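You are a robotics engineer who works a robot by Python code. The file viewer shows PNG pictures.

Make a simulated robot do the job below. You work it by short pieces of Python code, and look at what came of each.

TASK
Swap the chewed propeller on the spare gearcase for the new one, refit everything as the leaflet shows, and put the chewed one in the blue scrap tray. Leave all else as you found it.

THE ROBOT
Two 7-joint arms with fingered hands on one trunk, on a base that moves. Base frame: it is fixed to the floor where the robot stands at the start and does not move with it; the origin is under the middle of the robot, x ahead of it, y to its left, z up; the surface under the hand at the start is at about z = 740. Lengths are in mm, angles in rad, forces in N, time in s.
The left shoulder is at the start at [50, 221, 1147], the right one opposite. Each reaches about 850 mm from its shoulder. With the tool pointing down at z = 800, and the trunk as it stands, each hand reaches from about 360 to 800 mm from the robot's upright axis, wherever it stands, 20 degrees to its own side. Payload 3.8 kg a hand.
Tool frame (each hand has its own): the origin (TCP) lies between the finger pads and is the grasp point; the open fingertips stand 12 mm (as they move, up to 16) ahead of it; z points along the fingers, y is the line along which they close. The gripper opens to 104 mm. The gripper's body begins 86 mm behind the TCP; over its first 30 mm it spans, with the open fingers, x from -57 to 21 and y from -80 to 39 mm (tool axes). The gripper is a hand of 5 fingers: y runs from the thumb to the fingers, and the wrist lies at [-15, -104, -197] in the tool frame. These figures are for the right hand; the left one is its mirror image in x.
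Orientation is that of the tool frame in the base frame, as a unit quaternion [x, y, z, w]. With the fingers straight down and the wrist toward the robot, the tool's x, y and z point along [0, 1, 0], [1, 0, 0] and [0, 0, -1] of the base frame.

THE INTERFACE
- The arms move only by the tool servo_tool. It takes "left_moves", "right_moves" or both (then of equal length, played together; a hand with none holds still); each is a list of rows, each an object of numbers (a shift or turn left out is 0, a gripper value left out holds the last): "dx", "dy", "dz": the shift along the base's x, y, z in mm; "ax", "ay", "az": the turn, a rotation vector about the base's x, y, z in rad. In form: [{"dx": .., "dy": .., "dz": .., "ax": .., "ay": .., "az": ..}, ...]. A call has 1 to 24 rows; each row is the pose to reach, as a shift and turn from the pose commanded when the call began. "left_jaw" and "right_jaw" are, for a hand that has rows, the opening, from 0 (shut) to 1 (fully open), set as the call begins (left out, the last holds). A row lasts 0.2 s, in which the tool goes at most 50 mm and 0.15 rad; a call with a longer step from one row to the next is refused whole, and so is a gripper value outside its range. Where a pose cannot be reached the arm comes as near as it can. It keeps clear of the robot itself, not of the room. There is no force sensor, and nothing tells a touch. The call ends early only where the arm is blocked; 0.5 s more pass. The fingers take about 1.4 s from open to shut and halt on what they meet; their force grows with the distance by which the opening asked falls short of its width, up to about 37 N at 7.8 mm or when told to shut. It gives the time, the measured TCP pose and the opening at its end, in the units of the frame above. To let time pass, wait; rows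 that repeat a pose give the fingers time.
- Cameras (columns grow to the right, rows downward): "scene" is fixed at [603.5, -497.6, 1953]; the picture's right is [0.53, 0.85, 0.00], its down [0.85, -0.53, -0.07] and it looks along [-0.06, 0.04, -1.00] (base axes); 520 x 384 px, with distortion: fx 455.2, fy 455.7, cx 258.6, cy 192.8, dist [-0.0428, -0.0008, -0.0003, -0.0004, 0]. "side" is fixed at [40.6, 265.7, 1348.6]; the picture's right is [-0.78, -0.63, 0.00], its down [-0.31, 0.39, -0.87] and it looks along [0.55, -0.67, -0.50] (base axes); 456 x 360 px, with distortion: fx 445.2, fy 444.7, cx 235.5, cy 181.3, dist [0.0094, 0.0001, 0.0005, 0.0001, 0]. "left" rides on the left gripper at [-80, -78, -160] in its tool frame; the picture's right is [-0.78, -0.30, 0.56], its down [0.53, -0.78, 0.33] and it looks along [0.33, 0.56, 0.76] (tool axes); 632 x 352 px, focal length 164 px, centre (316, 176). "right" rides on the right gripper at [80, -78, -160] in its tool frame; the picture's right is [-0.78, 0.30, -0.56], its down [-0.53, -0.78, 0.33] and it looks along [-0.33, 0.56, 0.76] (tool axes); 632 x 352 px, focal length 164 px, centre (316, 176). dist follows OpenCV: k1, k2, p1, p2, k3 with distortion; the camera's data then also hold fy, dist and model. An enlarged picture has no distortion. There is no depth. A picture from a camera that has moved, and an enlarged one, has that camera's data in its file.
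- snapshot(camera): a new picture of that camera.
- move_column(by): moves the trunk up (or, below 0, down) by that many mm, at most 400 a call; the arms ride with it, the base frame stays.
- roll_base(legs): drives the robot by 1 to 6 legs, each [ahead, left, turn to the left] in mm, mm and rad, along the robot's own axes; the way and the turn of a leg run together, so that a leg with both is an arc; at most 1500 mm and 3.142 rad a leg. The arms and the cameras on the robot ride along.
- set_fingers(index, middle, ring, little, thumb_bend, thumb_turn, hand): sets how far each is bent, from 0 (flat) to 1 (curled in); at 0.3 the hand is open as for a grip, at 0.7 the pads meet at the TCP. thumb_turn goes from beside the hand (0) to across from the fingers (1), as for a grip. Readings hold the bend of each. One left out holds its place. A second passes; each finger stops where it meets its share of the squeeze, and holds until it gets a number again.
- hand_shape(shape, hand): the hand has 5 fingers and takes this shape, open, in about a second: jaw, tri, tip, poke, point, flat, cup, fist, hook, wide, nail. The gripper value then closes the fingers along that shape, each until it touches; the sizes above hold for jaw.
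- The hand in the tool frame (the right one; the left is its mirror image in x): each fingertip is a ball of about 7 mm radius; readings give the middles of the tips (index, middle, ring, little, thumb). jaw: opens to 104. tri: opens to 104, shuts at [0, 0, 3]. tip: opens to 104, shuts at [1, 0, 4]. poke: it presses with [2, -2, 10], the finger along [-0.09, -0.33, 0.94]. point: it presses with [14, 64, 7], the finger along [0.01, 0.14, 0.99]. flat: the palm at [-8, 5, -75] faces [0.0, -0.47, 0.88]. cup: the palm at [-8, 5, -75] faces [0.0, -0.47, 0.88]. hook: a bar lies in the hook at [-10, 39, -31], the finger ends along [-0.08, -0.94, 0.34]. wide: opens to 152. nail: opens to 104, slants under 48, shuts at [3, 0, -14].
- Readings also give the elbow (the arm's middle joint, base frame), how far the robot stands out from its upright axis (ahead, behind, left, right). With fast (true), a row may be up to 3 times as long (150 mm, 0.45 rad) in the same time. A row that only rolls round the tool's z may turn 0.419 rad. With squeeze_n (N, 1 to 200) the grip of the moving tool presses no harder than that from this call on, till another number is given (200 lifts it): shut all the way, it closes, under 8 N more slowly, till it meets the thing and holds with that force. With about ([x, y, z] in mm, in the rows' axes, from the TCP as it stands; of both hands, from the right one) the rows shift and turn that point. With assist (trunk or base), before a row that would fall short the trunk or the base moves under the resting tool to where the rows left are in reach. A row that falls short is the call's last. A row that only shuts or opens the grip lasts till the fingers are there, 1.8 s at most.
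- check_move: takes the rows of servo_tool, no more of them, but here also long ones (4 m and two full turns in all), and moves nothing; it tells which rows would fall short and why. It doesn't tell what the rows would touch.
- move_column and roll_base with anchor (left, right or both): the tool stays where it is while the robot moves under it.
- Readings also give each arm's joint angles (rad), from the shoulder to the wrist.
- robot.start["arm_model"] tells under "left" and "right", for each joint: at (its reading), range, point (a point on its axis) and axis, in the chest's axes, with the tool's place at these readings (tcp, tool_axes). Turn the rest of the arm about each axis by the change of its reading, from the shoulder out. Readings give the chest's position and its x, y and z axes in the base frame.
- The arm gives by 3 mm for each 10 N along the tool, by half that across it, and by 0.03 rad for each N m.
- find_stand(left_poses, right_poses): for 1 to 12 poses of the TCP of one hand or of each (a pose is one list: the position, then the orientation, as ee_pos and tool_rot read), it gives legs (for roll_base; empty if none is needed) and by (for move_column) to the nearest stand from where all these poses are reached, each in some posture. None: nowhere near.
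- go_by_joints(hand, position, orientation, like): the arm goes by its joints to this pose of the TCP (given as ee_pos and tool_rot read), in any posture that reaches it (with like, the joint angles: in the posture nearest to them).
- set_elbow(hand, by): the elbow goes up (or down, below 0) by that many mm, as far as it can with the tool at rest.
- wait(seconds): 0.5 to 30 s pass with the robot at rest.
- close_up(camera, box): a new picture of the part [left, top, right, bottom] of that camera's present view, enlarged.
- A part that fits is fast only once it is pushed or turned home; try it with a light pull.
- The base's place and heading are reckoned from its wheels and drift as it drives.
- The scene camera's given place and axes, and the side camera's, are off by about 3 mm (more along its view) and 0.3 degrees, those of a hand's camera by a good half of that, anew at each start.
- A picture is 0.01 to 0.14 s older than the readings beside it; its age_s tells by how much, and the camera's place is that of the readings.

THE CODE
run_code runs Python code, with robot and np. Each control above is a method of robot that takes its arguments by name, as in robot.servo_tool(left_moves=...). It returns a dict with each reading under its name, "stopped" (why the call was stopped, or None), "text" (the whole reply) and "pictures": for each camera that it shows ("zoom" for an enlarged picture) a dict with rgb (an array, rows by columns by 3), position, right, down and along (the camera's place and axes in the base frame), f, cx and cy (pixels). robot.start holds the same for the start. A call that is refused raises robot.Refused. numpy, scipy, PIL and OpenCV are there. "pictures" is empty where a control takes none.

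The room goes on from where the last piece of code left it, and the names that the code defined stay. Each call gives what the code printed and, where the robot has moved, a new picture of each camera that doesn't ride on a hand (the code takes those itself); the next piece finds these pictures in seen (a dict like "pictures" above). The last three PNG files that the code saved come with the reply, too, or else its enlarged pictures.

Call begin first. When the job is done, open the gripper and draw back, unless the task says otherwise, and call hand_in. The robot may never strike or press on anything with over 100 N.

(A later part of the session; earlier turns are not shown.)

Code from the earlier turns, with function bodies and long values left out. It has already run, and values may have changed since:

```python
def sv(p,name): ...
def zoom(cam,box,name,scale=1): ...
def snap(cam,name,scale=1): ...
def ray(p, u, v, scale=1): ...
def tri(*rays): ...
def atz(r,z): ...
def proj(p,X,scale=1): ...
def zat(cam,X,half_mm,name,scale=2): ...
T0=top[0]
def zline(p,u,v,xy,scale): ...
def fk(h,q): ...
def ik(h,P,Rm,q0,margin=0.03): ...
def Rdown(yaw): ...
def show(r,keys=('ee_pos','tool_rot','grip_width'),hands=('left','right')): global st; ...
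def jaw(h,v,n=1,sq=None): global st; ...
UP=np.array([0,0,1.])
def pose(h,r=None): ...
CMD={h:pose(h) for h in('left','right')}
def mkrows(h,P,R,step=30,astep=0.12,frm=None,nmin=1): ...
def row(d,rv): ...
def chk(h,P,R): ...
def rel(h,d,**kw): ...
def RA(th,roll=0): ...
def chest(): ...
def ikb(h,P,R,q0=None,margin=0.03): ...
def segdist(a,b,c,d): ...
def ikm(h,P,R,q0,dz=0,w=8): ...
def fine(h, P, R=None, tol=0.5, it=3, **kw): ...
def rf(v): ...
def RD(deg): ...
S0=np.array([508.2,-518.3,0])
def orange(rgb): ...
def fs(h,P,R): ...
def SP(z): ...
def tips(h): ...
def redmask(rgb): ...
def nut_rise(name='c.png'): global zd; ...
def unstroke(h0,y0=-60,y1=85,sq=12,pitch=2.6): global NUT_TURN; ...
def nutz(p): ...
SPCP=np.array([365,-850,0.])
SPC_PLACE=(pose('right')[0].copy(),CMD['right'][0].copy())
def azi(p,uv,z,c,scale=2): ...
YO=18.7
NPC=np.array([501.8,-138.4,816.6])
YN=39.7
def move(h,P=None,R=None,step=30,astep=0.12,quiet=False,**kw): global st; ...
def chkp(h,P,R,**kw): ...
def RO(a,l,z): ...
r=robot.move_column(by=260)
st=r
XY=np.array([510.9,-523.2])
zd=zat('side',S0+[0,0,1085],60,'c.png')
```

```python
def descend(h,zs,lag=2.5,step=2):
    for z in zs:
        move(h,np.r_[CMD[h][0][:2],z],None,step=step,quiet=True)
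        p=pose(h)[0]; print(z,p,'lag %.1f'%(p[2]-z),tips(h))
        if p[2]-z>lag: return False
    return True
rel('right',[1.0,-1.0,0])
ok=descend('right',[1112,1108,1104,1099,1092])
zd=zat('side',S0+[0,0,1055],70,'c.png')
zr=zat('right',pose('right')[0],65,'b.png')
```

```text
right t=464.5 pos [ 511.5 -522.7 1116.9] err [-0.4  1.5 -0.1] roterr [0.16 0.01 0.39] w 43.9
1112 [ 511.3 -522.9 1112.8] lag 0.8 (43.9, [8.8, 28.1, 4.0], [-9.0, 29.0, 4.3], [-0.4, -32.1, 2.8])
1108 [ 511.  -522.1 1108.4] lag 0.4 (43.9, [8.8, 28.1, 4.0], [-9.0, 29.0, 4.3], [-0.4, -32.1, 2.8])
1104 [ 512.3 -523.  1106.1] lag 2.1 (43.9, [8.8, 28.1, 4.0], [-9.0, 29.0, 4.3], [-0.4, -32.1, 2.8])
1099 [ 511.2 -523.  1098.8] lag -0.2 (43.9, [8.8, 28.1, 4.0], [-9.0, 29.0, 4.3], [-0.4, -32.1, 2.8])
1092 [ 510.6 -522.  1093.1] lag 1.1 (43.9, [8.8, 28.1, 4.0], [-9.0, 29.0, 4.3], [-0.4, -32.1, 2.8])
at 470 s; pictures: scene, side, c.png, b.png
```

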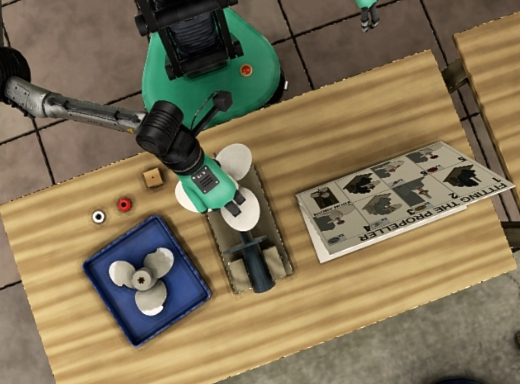

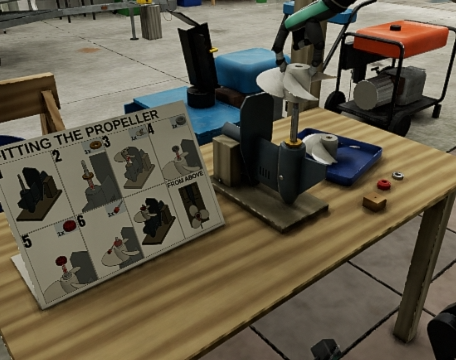

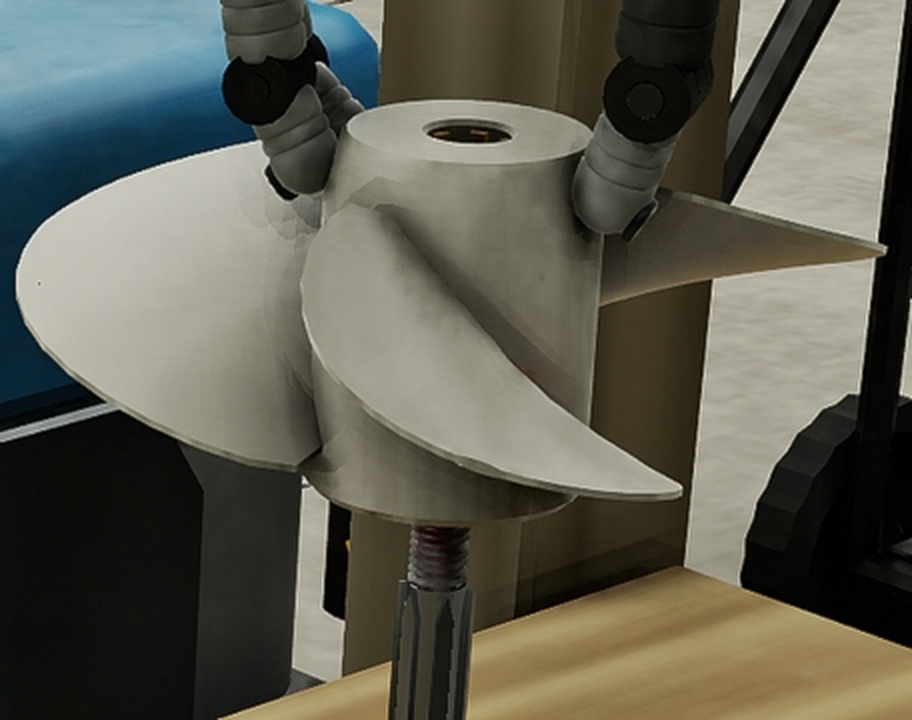

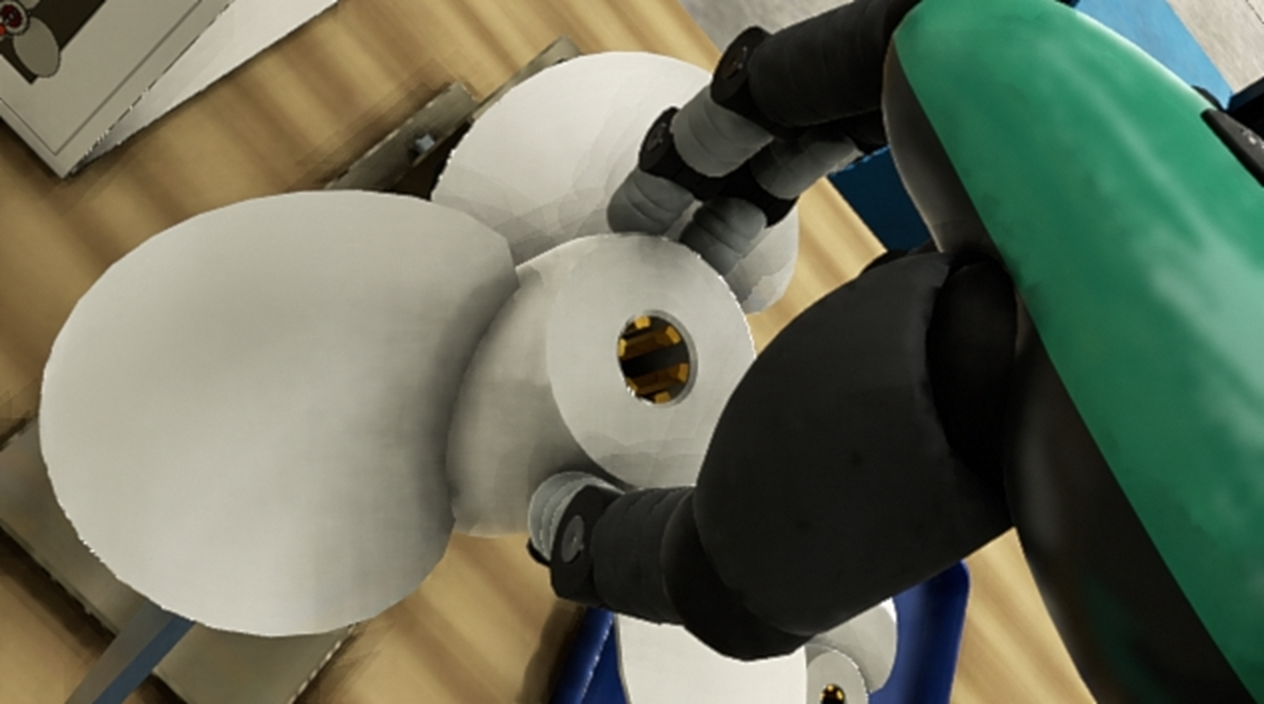

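```python
ok=descend('right',[1085,1078,1073,1069,1065,1060,1053],lag=3.0)
zd=zat('side',S0+[0,0,1010],80,'c.png')
zr=zat('right',pose('right')[0],65,'b.png')
```

```text
1085 [ 511.5 -522.8 1086.6] lag 1.6 (43.9, [8.8, 28.1, 4.0], [-9.0, 29.0, 4.3], [-0.4, -32.1, 2.8])
1078 [ 512.8 -523.9 1078.1] lag 0.1 (43.9, [8.8, 28.1, 4.0], [-9.0, 29.0, 4.3], [-0.4, -32.1, 2.8])
1073 [ 511.1 -523.2 1074.9] lag 1.9 (43.9, [8.8, 28.1, 4.0], [-9.0, 29.0, 4.3], [-0.4, -32.1, 2.8])
1069 [ 511.7 -522.2 1071.9] lag 2.9 (43.9, [8.8, 28.1, 4.0], [-9.0, 29.0, 4.3], [-0.4, -32.1, 2.8])
1065 [ 510.3 -522.6 1065.6] lag 0.6 (43.9, [8.8, 28.1, 4.0], [-9.0, 29.0, 4.3], [-0.4, -32.1, 2.8])
1060 [ 510.9 -522.4 1060.1] lag 0.1 (43.9, [8.8, 28.1, 4.0], [-9.0, 29.0, 4.3], [-0.4, -32.1, 2.8])
1053 [ 511.  -522.5 1054.2] lag 1.2 (43.5, [8.6, 27.8, 4.8], [-7.9, 29.9, 3.8], [-0.4, -32.1, 2.8])
at 481 s; pictures: scene, side, c.png, b.png
```

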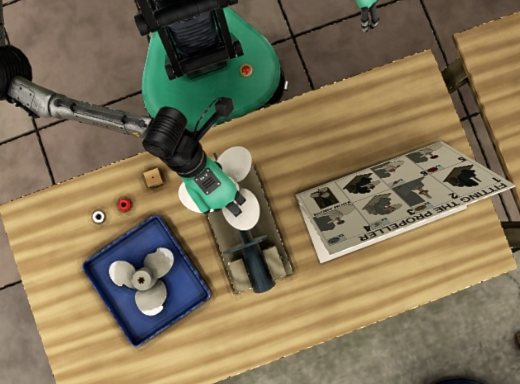

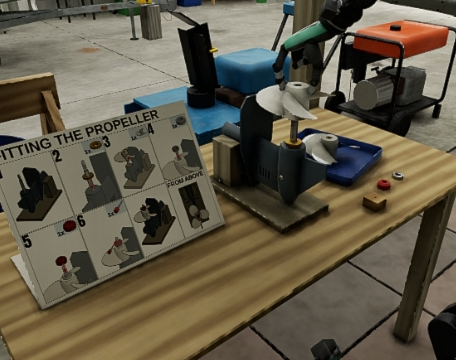

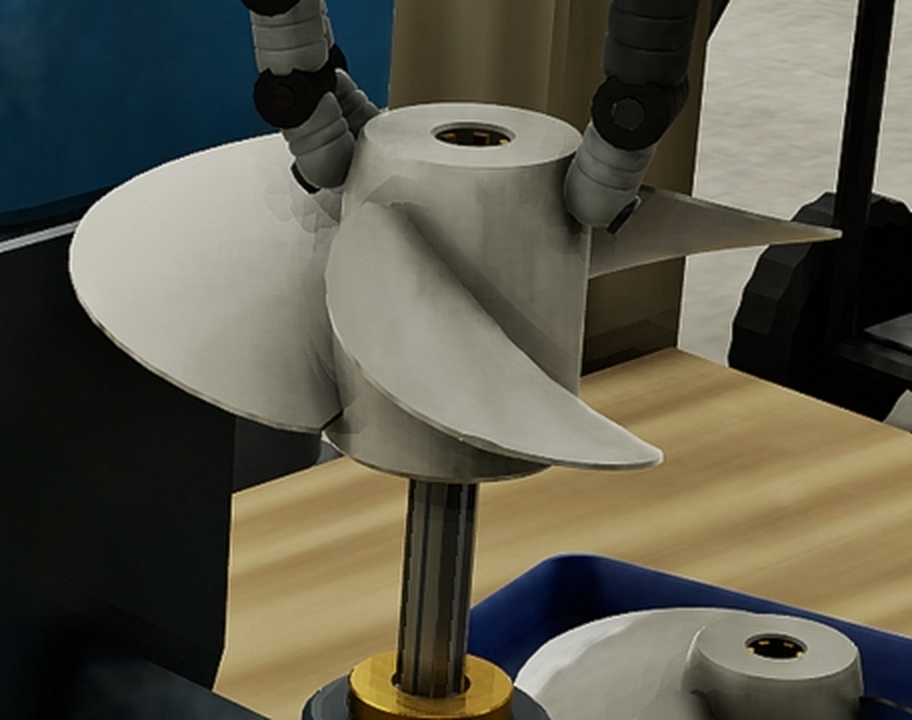

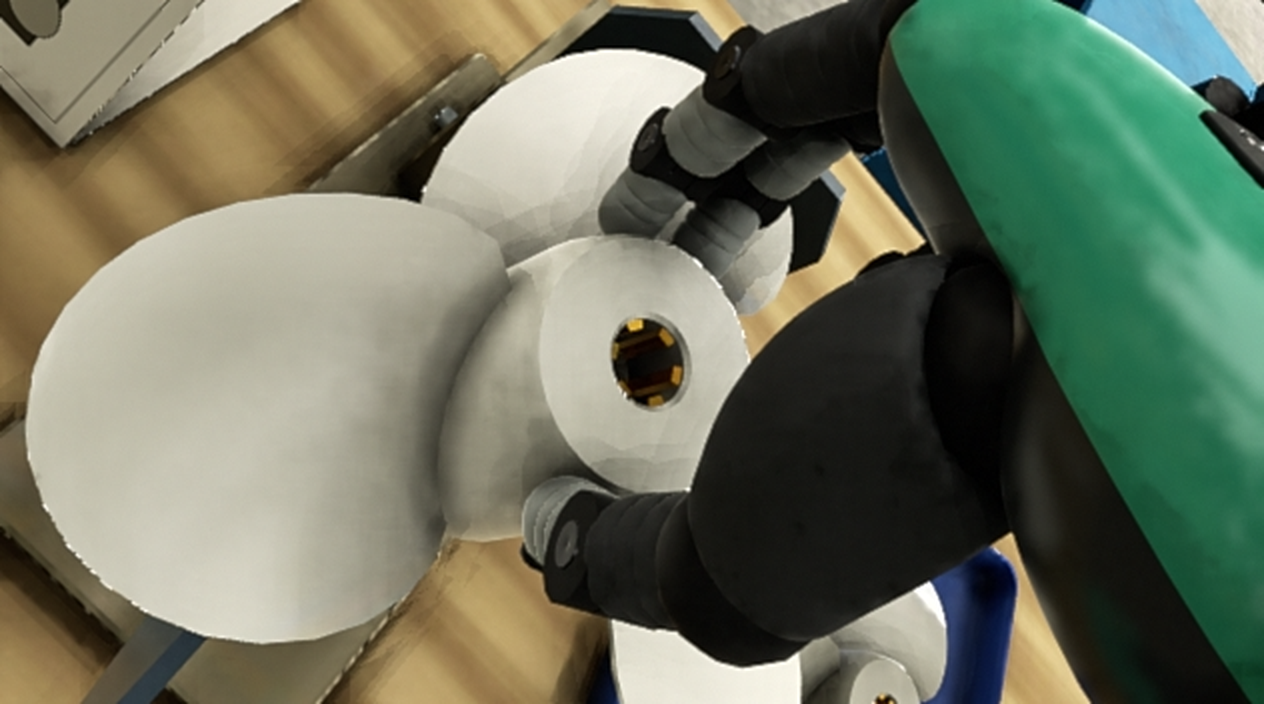

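```python
ok=descend('right',[1040,1025,1010,1000,995,991,988],lag=3.5,step=3)
zd=zat('side',S0+[0,0,985],80,'a.png')
jaw('right',0.68); print(tips('right'),st['right_ee_pos'])
move('right',np.r_[XY,1100],RD(YO),step=12)
zd=zoom('side',[274,87,320,127],'b.png',2)
zd2=zat('side',S0+[0,0,985],80,'c.png')
```

```text
1040 [ 511.5 -522.9 1040. ] lag 0.0 (43.5, [8.6, 27.8, 4.8], [-7.9, 29.9, 3.8], [0.5, -32.3, 2.8])
1025 [ 512.6 -522.  1026.2] lag 1.2 (43.5, [8.6, 27.8, 4.8], [-7.9, 29.9, 3.8], [0.5, -32.3, 2.8])
1010 [ 511.6 -522.  1010.4] lag 0.4 (43.5, [8.6, 27.8, 4.8], [-7.9, 29.9, 3.8], [-0.7, -32.3, 3.3])
1000 [ 510.5 -521.6 1000.4] lag 0.4 (43.5, [8.6, 27.8, 4.8], [-7.9, 29.9, 3.8], [-0.7, -32.3, 3.3])
995 [ 510.1 -522.2  995. ] lag 0.0 (43.5, [8.6, 27.8, 4.8], [-7.9, 29.9, 3.8], [-0.7, -32.3, 3.3])
991 [ 510.  -522.3  994.5] lag 3.5 (43.5, [8.6, 27.8, 4.8], [-7.9, 29.9, 3.8], [-0.7, -32.3, 3.3])
988 [ 511.  -522.1  993.9] lag 5.9 (43.4, [8.6, 27.8, 4.8], [-7.9, 29.9, 3.8], [-0.7, -32.3, 3.3])
(71.1, [9.0, 42.7, 3.1], [-9.9, 43.6, 3.7], [0.0, -43.0, 1.4]) [512.1, -522.8, 989.3]
right t=495.3 pos [ 510.9 -521.2 1102. ] err [0. 2. 2.] roterr [-0.07 -0.25  0.23] w 70.5
at 496 s; pictures: scene, side, a.png, b.png, c.png
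```

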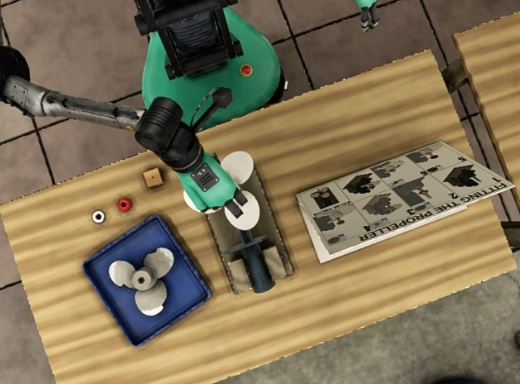

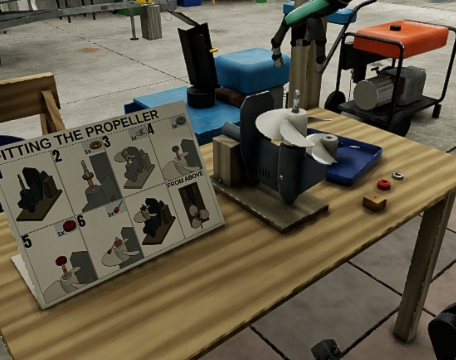

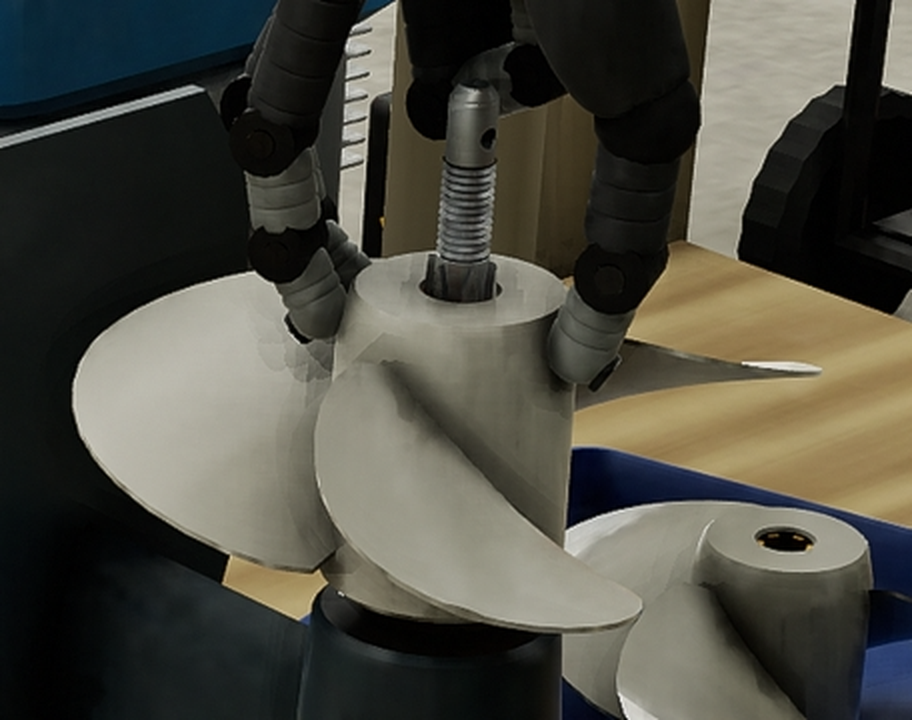

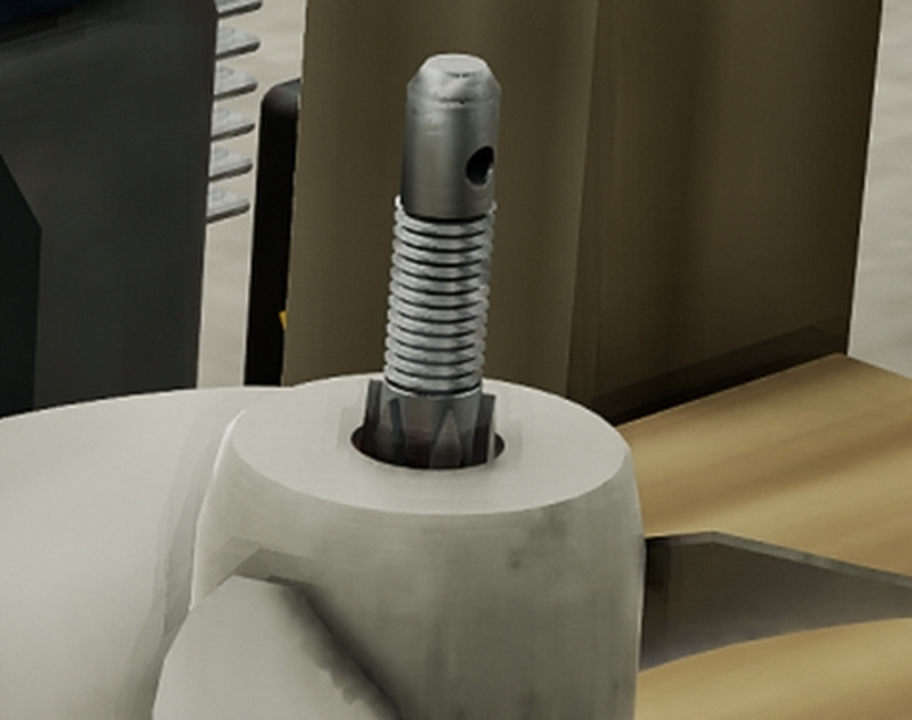

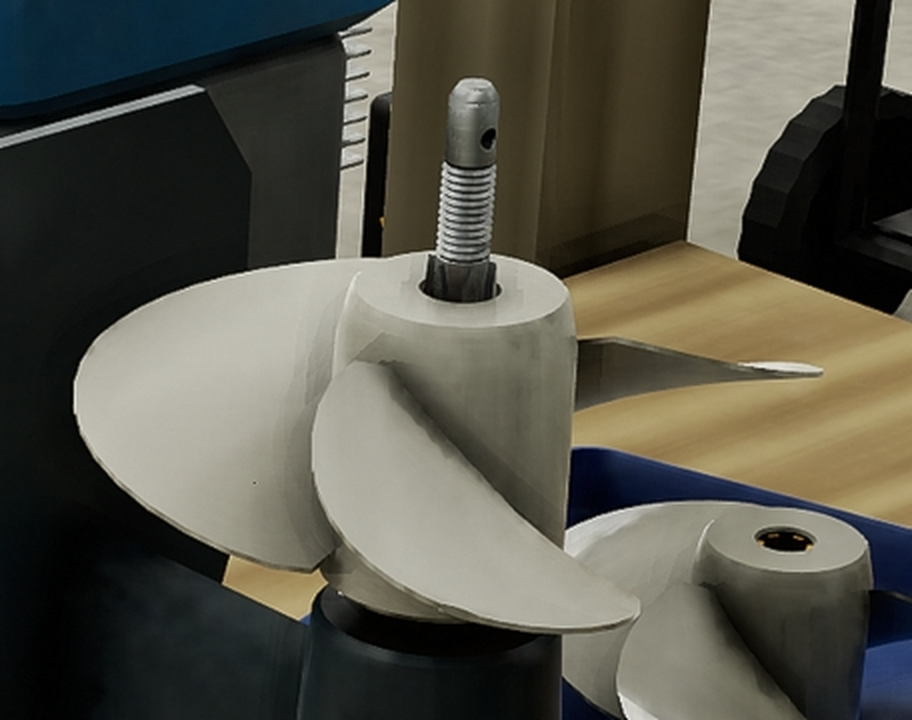

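```python
jaw('right',0.45)
move('right',np.r_[SPC_PLACE[1][:2],1100],RD(0),step=45)
move('right',np.r_[SPC_PLACE[1][:2],790],RD(0),step=40)
move('right',np.r_[SPC_PLACE[1][:2],757],RD(0),step=8)
move('right',np.r_[SPC_PLACE[1][:2],752],RD(0),step=2)
print(SPC_PLACE)
zd=zat('side',SPCP+[0,0,755],40,'a.png')
zr=zat('right',pose('right')[0],45,'b.png')
```

```text
right t=501.8 pos [ 367.6 -854.8 1102.9] err [-0.4  0.7  2.9] roterr [-0.18 -0.14  0.27] w 47.8
right t=504.0 pos [ 368.  -853.2  793.3] err [0.  2.3 3.3] roterr [-0.18 -0.14  0.43] w 47.8
right t=505.4 pos [ 367.9 -854.9  758.8] err [-0.1  0.6  1.8] roterr [-0.18 -0.14  0.27] w 47.8
right t=506.3 pos [ 367.  -853.8  752.3] err [-1.   1.7  0.3] roterr [-0.18 -0.14  0.27] w 47.8
(array([ 368. , -855.2,  752.9]), array([ 368. , -855.5,  752. ]))
at 507 s; pictures: scene, side, a.png, b.png
```

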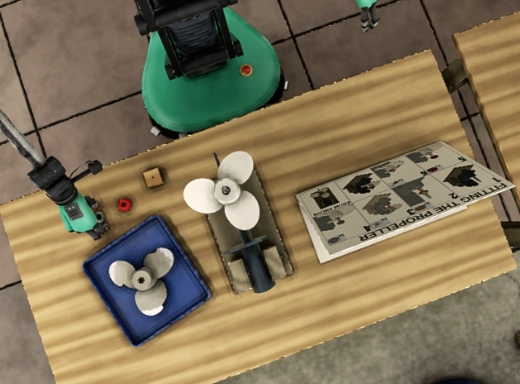

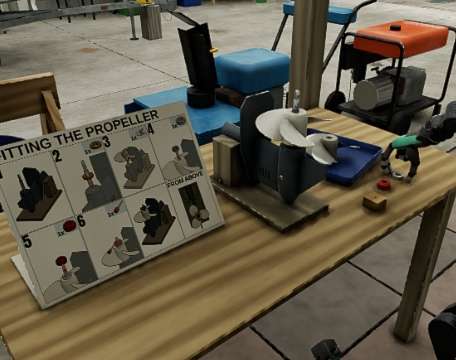

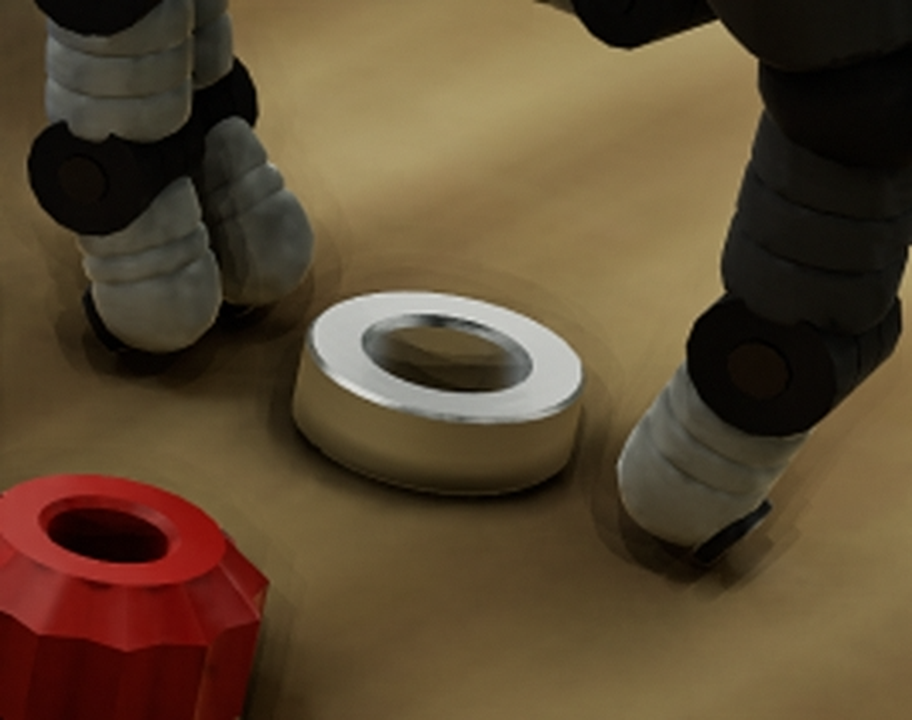

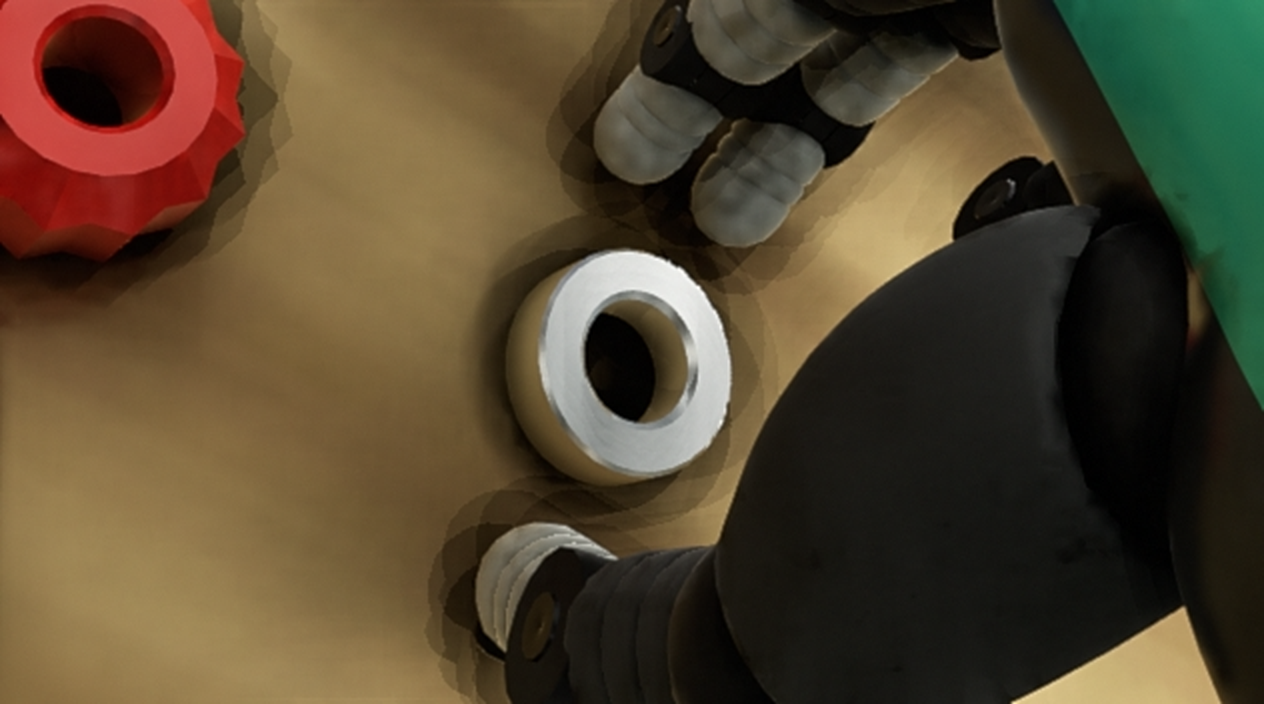

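```python
rel('right',[0.5,-1.2,0.3])
jaw('right',0.0,sq=6); print(tips('right'),st['right_ee_pos'])
rel('right',15*UP,step=4); print(tips('right'))
r=robot.wait(seconds=1); st=r; print(tips('right'))
zd=zat('side',SPCP+[0,0,765],40,'a.png')
zr=zat('right',pose('right')[0],45,'b.png')
```

```text
right t=509.7 pos [ 368.6 -857.   753.3] err [ 0.1 -0.3  1. ] roterr [-0.18 -0.14  0.27] w 47.8
(23.0, [9.5, 16.7, 3.8], [-8.9, 17.8, 3.7], [0.7, -21.5, 3.5]) [368.3, -857.1, 753.1]
right t=512.8 pos [ 367.5 -856.3  768.5] err [-1.   0.4  1.2] roterr [-0.18 -0.14  0.27] w 16.9
(16.9, [9.4, 13.7, 3.8], [-8.6, 14.4, 3.6], [0.5, -16.8, 3.1])
(15.1, [8.7, 11.2, 4.8], [-8.5, 13.3, 3.3], [0.5, -16.8, 3.1])
at 515 s; pictures: scene, side, a.png, b.png
```

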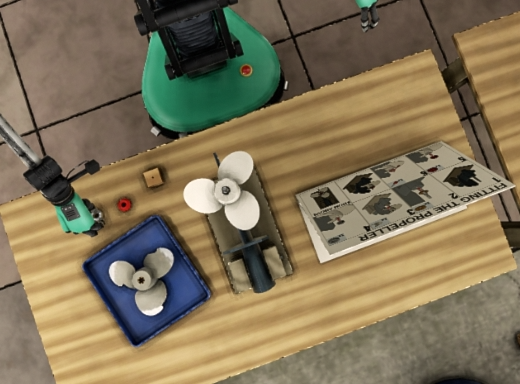

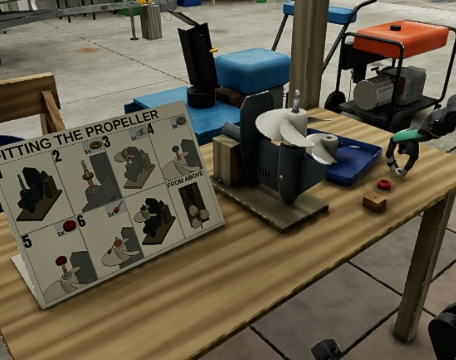

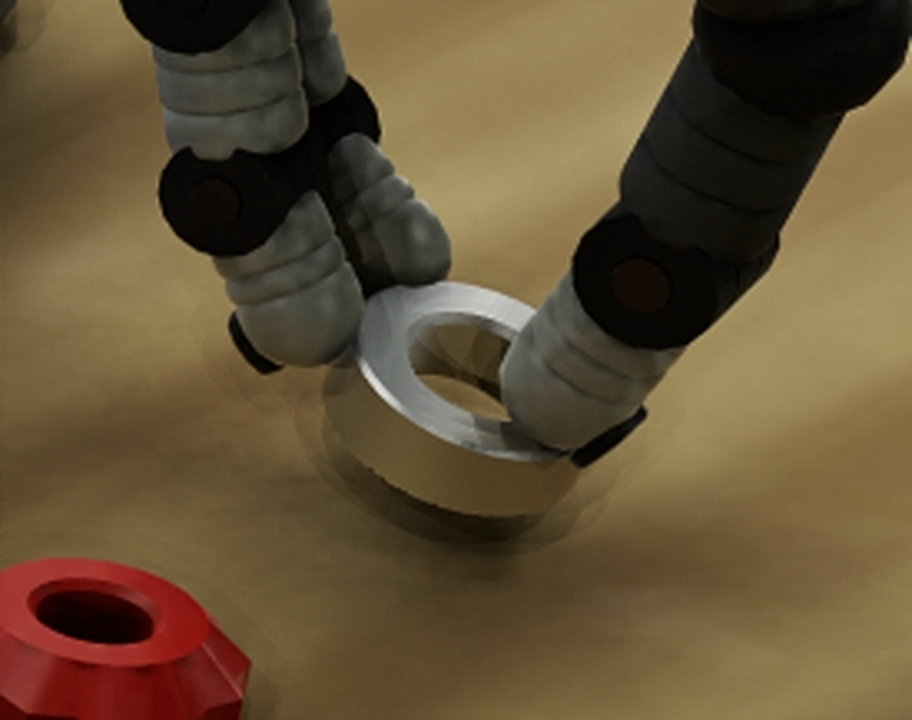

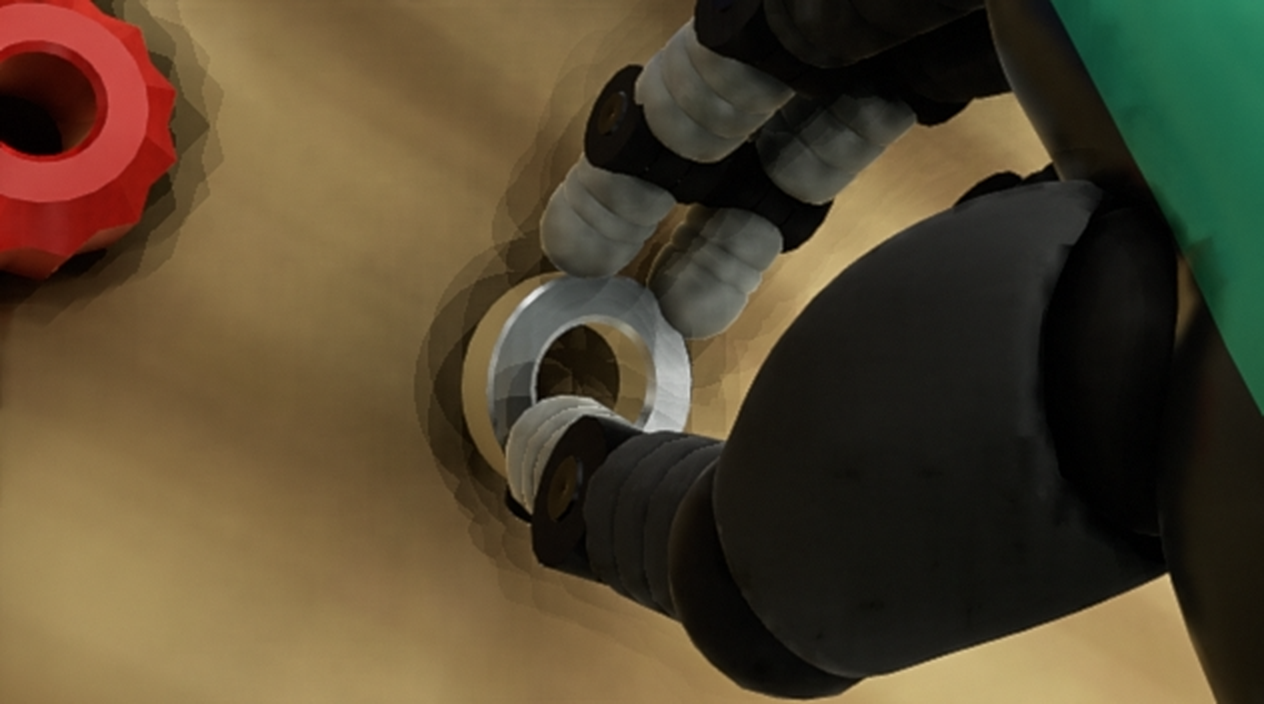

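```python
rel('right',-4*UP,step=2)
jaw('right',0.47); print(tips('right'))
rel('right',10*UP,step=5)
zd=zat('side',SPCP+[0,0,755],40,'a.png')
zr=zat('right',pose('right')[0]-[0,0,20],45,'b.png')
```

```text
right t=517.4 pos [ 366.7 -855.5  765.3] err [-1.8  1.2  2. ] roterr [-0.18 -0.14  0.27] w 14.2
(48.7, [8.4, 31.7, 3.7], [-9.1, 31.2, 4.0], [-0.3, -32.0, 3.0])
right t=519.9 pos [ 367.8 -853.8  774.6] err [-0.7  2.9  1.3] roterr [-0.25 -0.05  0.27] w 48.7
at 521 s; pictures: scene, side, a.png, b.png
```

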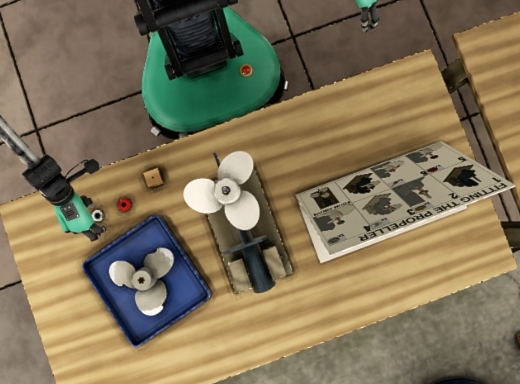

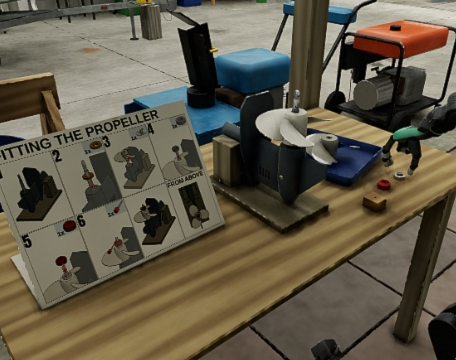

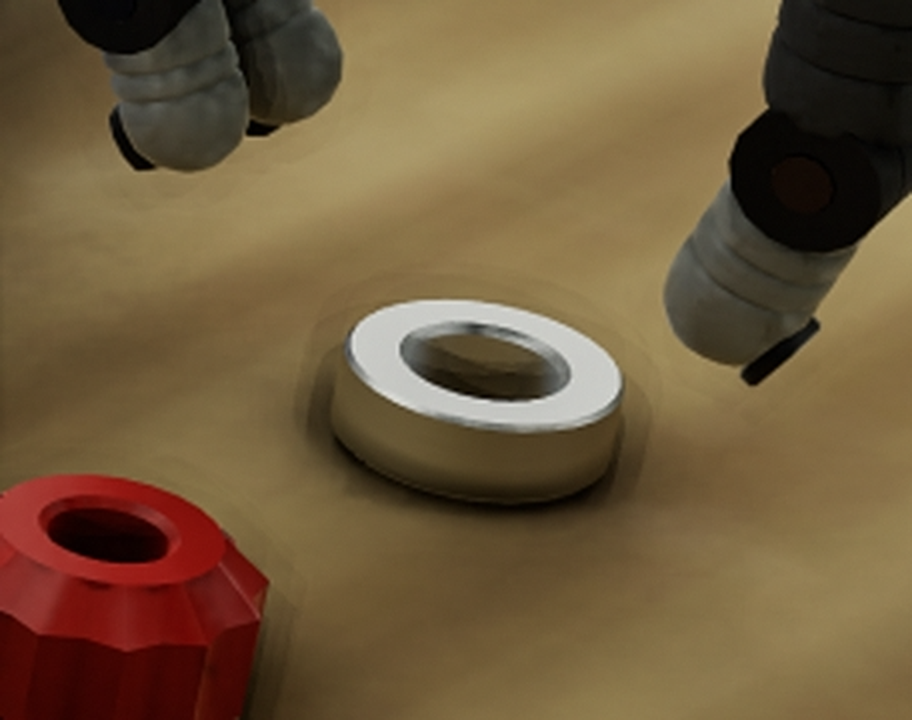

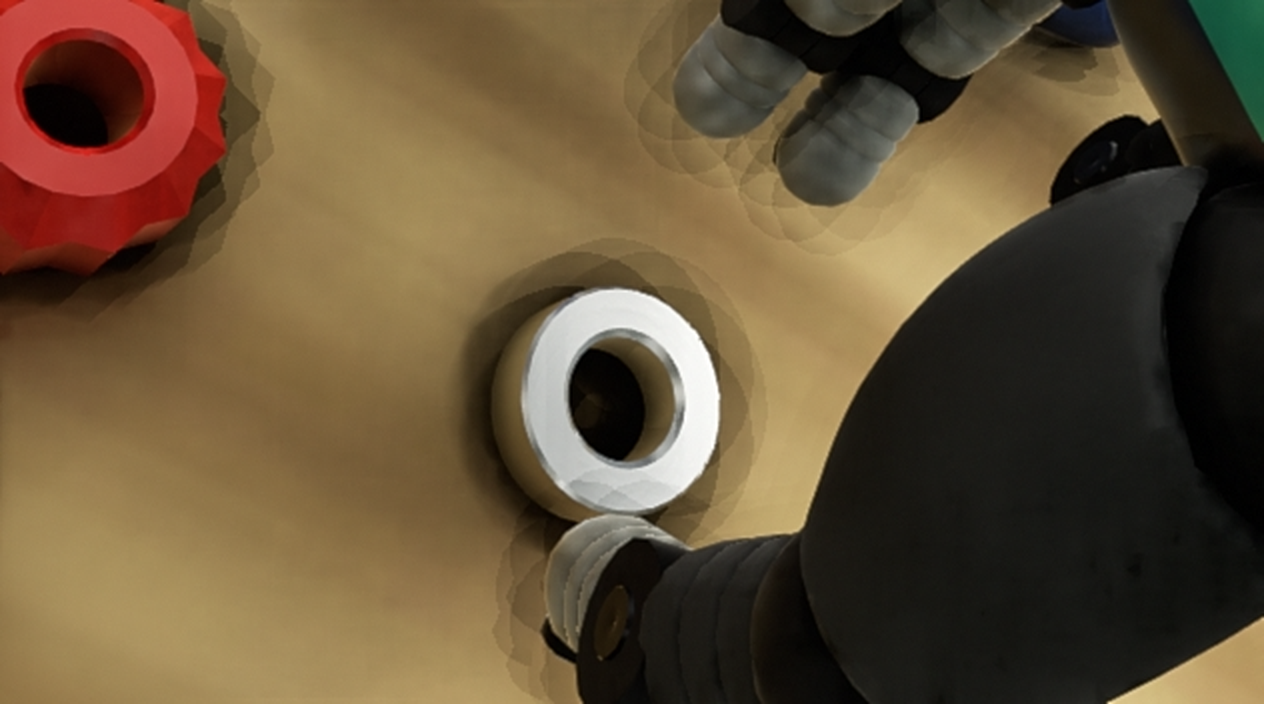

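```python
dlt=atz(ray(zd,485,361,2),755)-atz(ray(zd,446,353,2),755); print(dlt)
G=np.r_[SPC_PLACE[0][:2]+dlt[:2]+[0.3,-1.2],758]
jaw('right',0.38)
move('right',G,RD(0),step=5)
descend('right',[753,751,749.5,748],lag=2.4,step=1.5)
zd=zat('side',SPCP+[0,0,755],40,'a.png')
zr=zat('right',pose('right')[0],45,'b.png')
```

```text
[-4.07 -0.93  0.  ]
right t=525.1 pos [ 363.8 -855.6  758.2] err [-0.43  1.73  0.2 ] roterr [-0.18 -0.14  0.27] w 39.4
753 [ 364.8 -856.3  755.1] lag 2.1 (39.4, [8.9, 27.4, 4.3], [-9.2, 27.5, 3.4], [0.2, -28.0, 3.3])
751 [ 362.7 -854.8  752.3] lag 1.3 (39.4, [8.9, 27.4, 4.3], [-9.2, 27.5, 3.4], [0.2, -28.0, 3.3])
749.5 [ 362.6 -856.6  752.1] lag 2.6 (39.6, [8.9, 27.4, 4.3], [-9.2, 27.5, 3.4], [0.2, -28.0, 3.3])
at 528 s; pictures: scene, side, a.png, b.png
```

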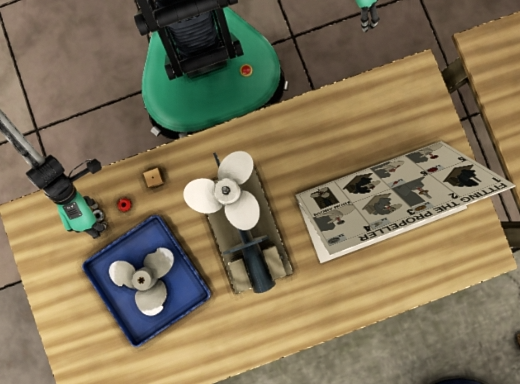

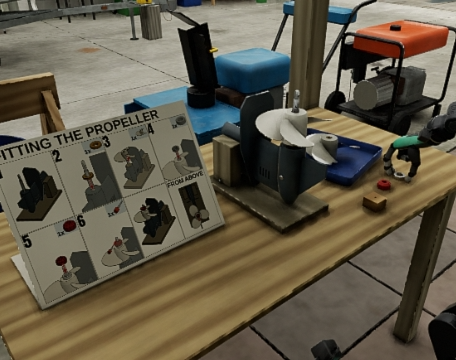

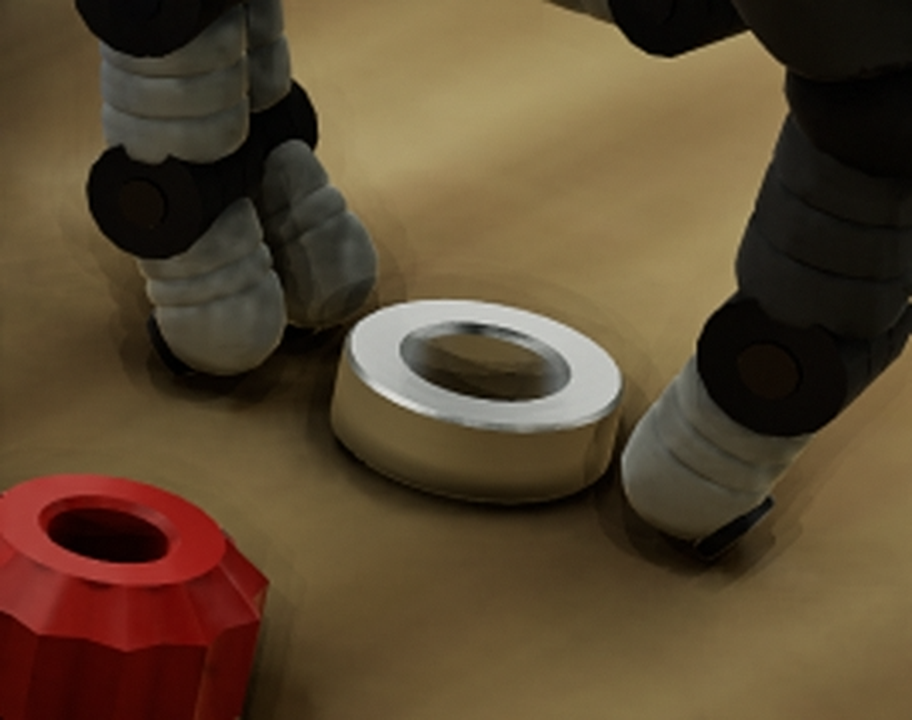

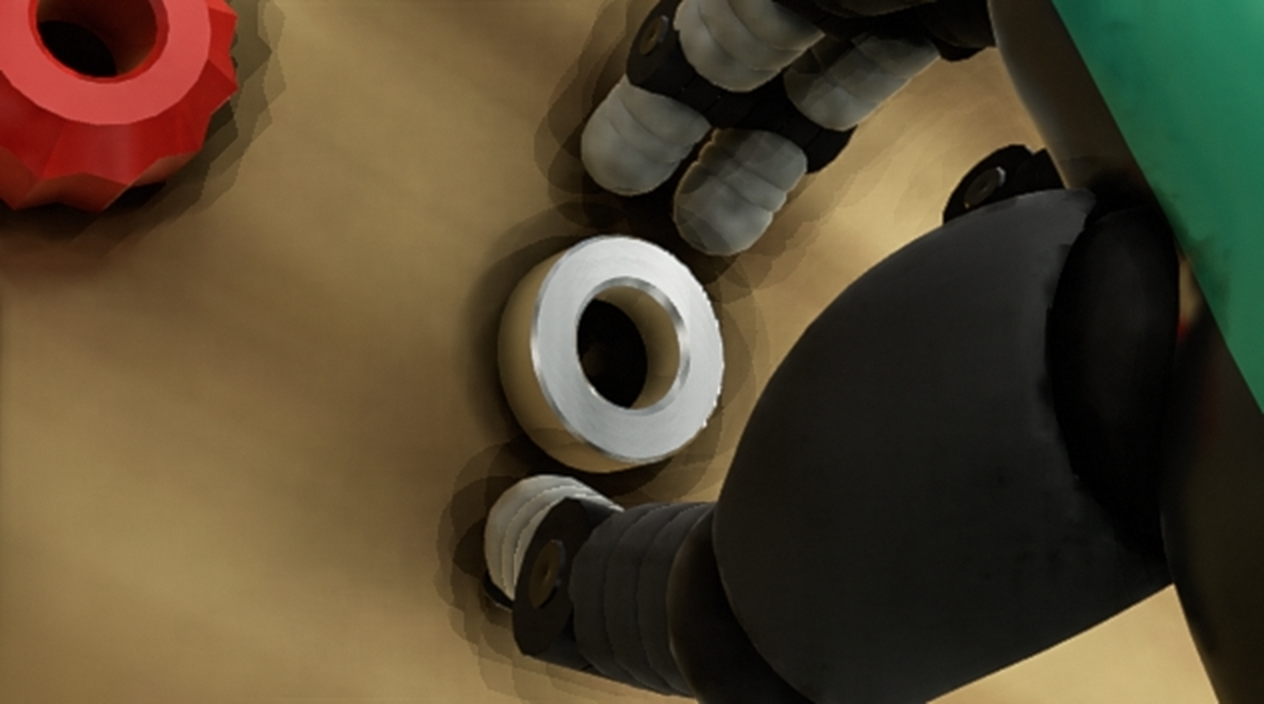

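```python
jaw('right',0.0,sq=6); print(tips('right'),st['right_ee_pos'])
r=robot.wait(seconds=1); st=r; print(tips('right'),st['right_ee_pos'])
zd=zat('side',SPCP+[0,0,755],40,'a.png')
rel('right',12*UP,step=3); print(tips('right'))
r=robot.wait(seconds=2); st=r; print(tips('right'))
zd=zat('side',SPCP+[0,0,765],40,'c.png')
zr=zat('right',pose('right')[0],45,'b.png')
```

```text
(25.4, [8.0, 16.3, 2.8], [-9.1, 18.0, 3.8], [0.3, -22.5, 3.3]) [362.4, -855.6, 752.1]
(24.2, [7.7, 17.2, 4.0], [-9.3, 18.0, 3.8], [0.3, -22.5, 3.3]) [362.8, -855.6, 752.1]
right t=534.5 pos [ 365.2 -855.5  762.1] err [0.97 1.83 0.6 ] roterr [-0.18 -0.14  0.18] w 22.7
(22.7, [8.7, 16.5, 3.8], [-8.8, 18.1, 4.3], [0.3, -22.5, 3.3])
(22.7, [8.7, 16.5, 3.8], [-8.8, 18.1, 4.3], [0.3, -22.5, 3.3])
at 537 s; pictures: scene, side, a.png, c.png, b.png
```

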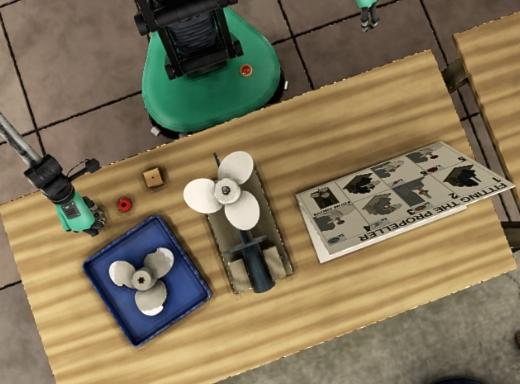

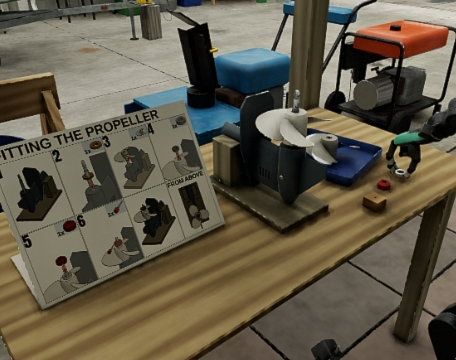

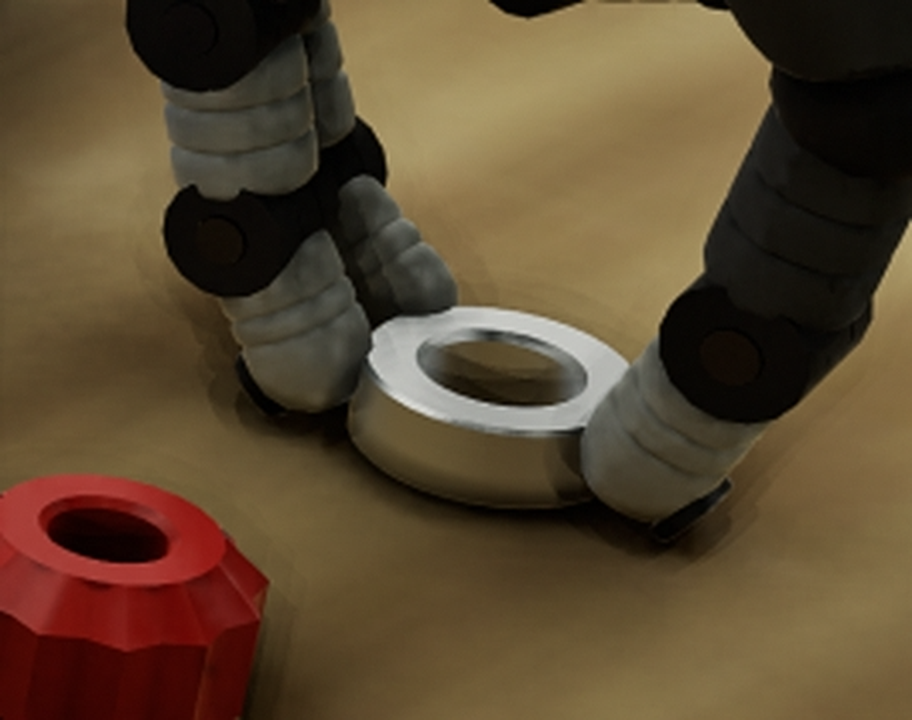

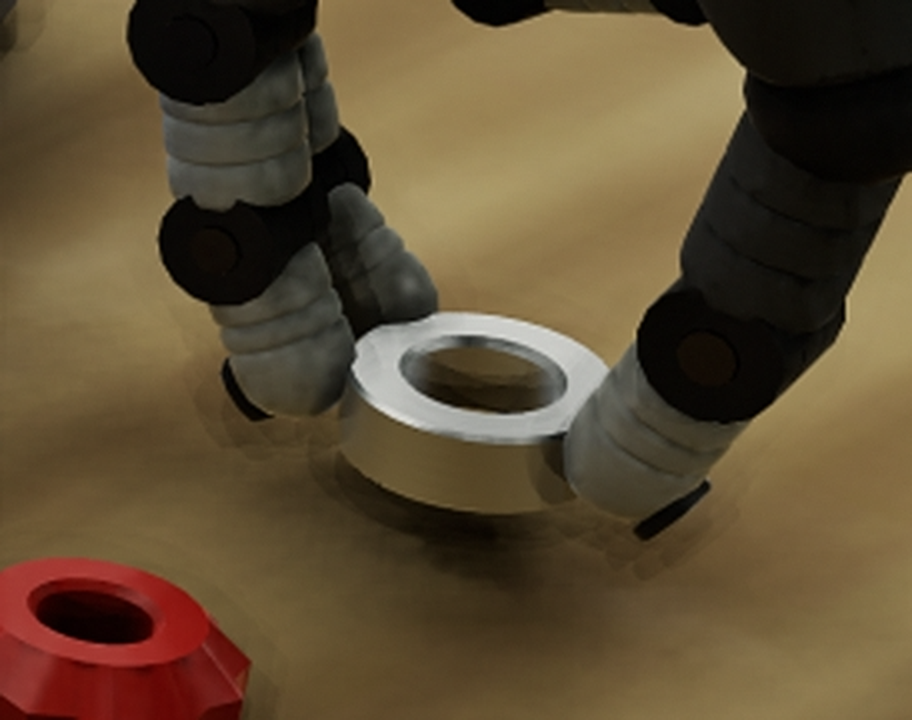

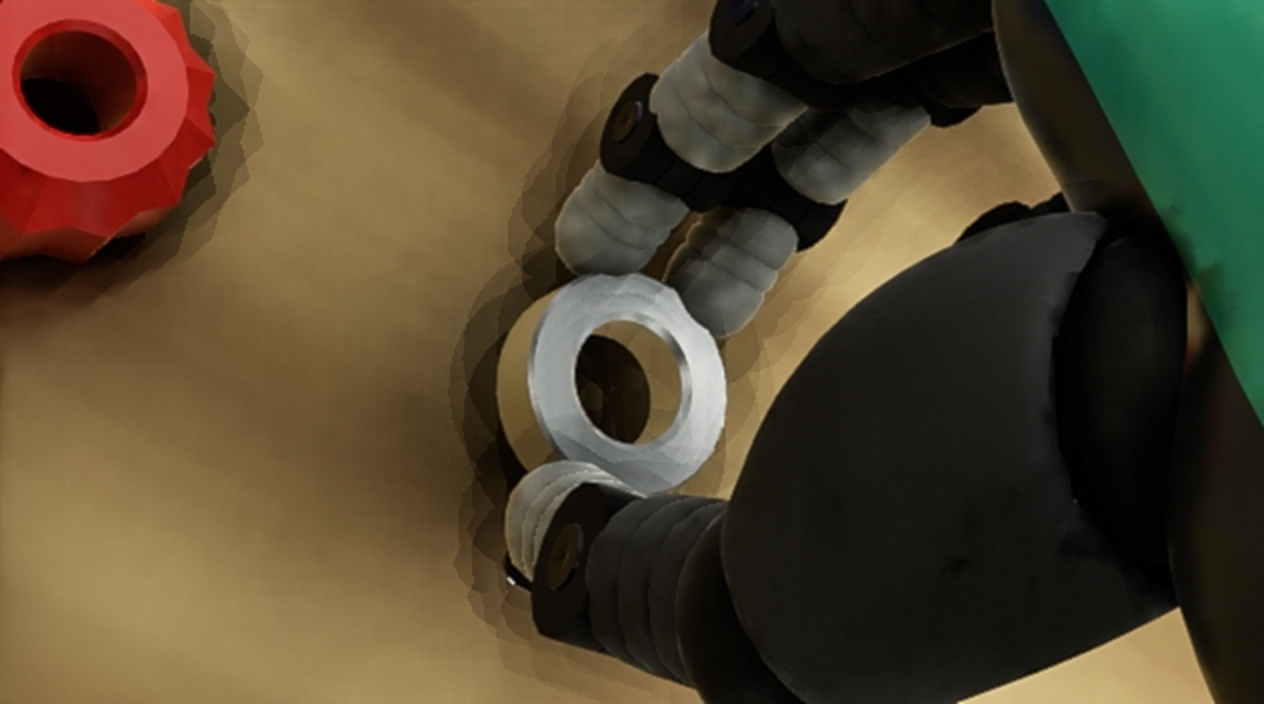

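```python
def inhand(h,name,half=35,off=(0,0,0)):
    # fixed crop around the grasp point, same for every call
    box={'right':[290,160,370,205],'left':[262,160,342,205]}[h]
    p0=robot.snapshot(camera=h)['pictures'][h]; p,Rm=pose(h); c=proj(p0,p+Rm@np.array(off,float))
    c=np.round(c/4)*4
    return zoom(h,[int(c[0]-half*16/9),int(c[1]-half),int(c[0]+half*16/9),int(c[1]+half)],name,2)
a=inhand('right','a.png',28)
for k in range(2):
    rel('right',[15,15,15],step=20,quiet=True); rel('right',[-15,-15,-15],step=20,quiet=True); print(tips('right'))
r=robot.wait(seconds=6); st=r; print(tips('right'))
b=inhand('right','b.png',28)
```

```text
(21.6, [9.3, 16.3, 4.4], [-7.9, 17.3, 4.4], [0.3, -22.5, 3.3])
(22.4, [9.3, 16.3, 4.4], [-7.9, 17.3, 4.4], [0.4, -21.4, 2.6])
(21.7, [9.3, 16.3, 4.4], [-7.9, 17.3, 4.4], [0.5, -22.4, 3.7])
at 550 s; pictures: scene, side, a.png, b.png
```

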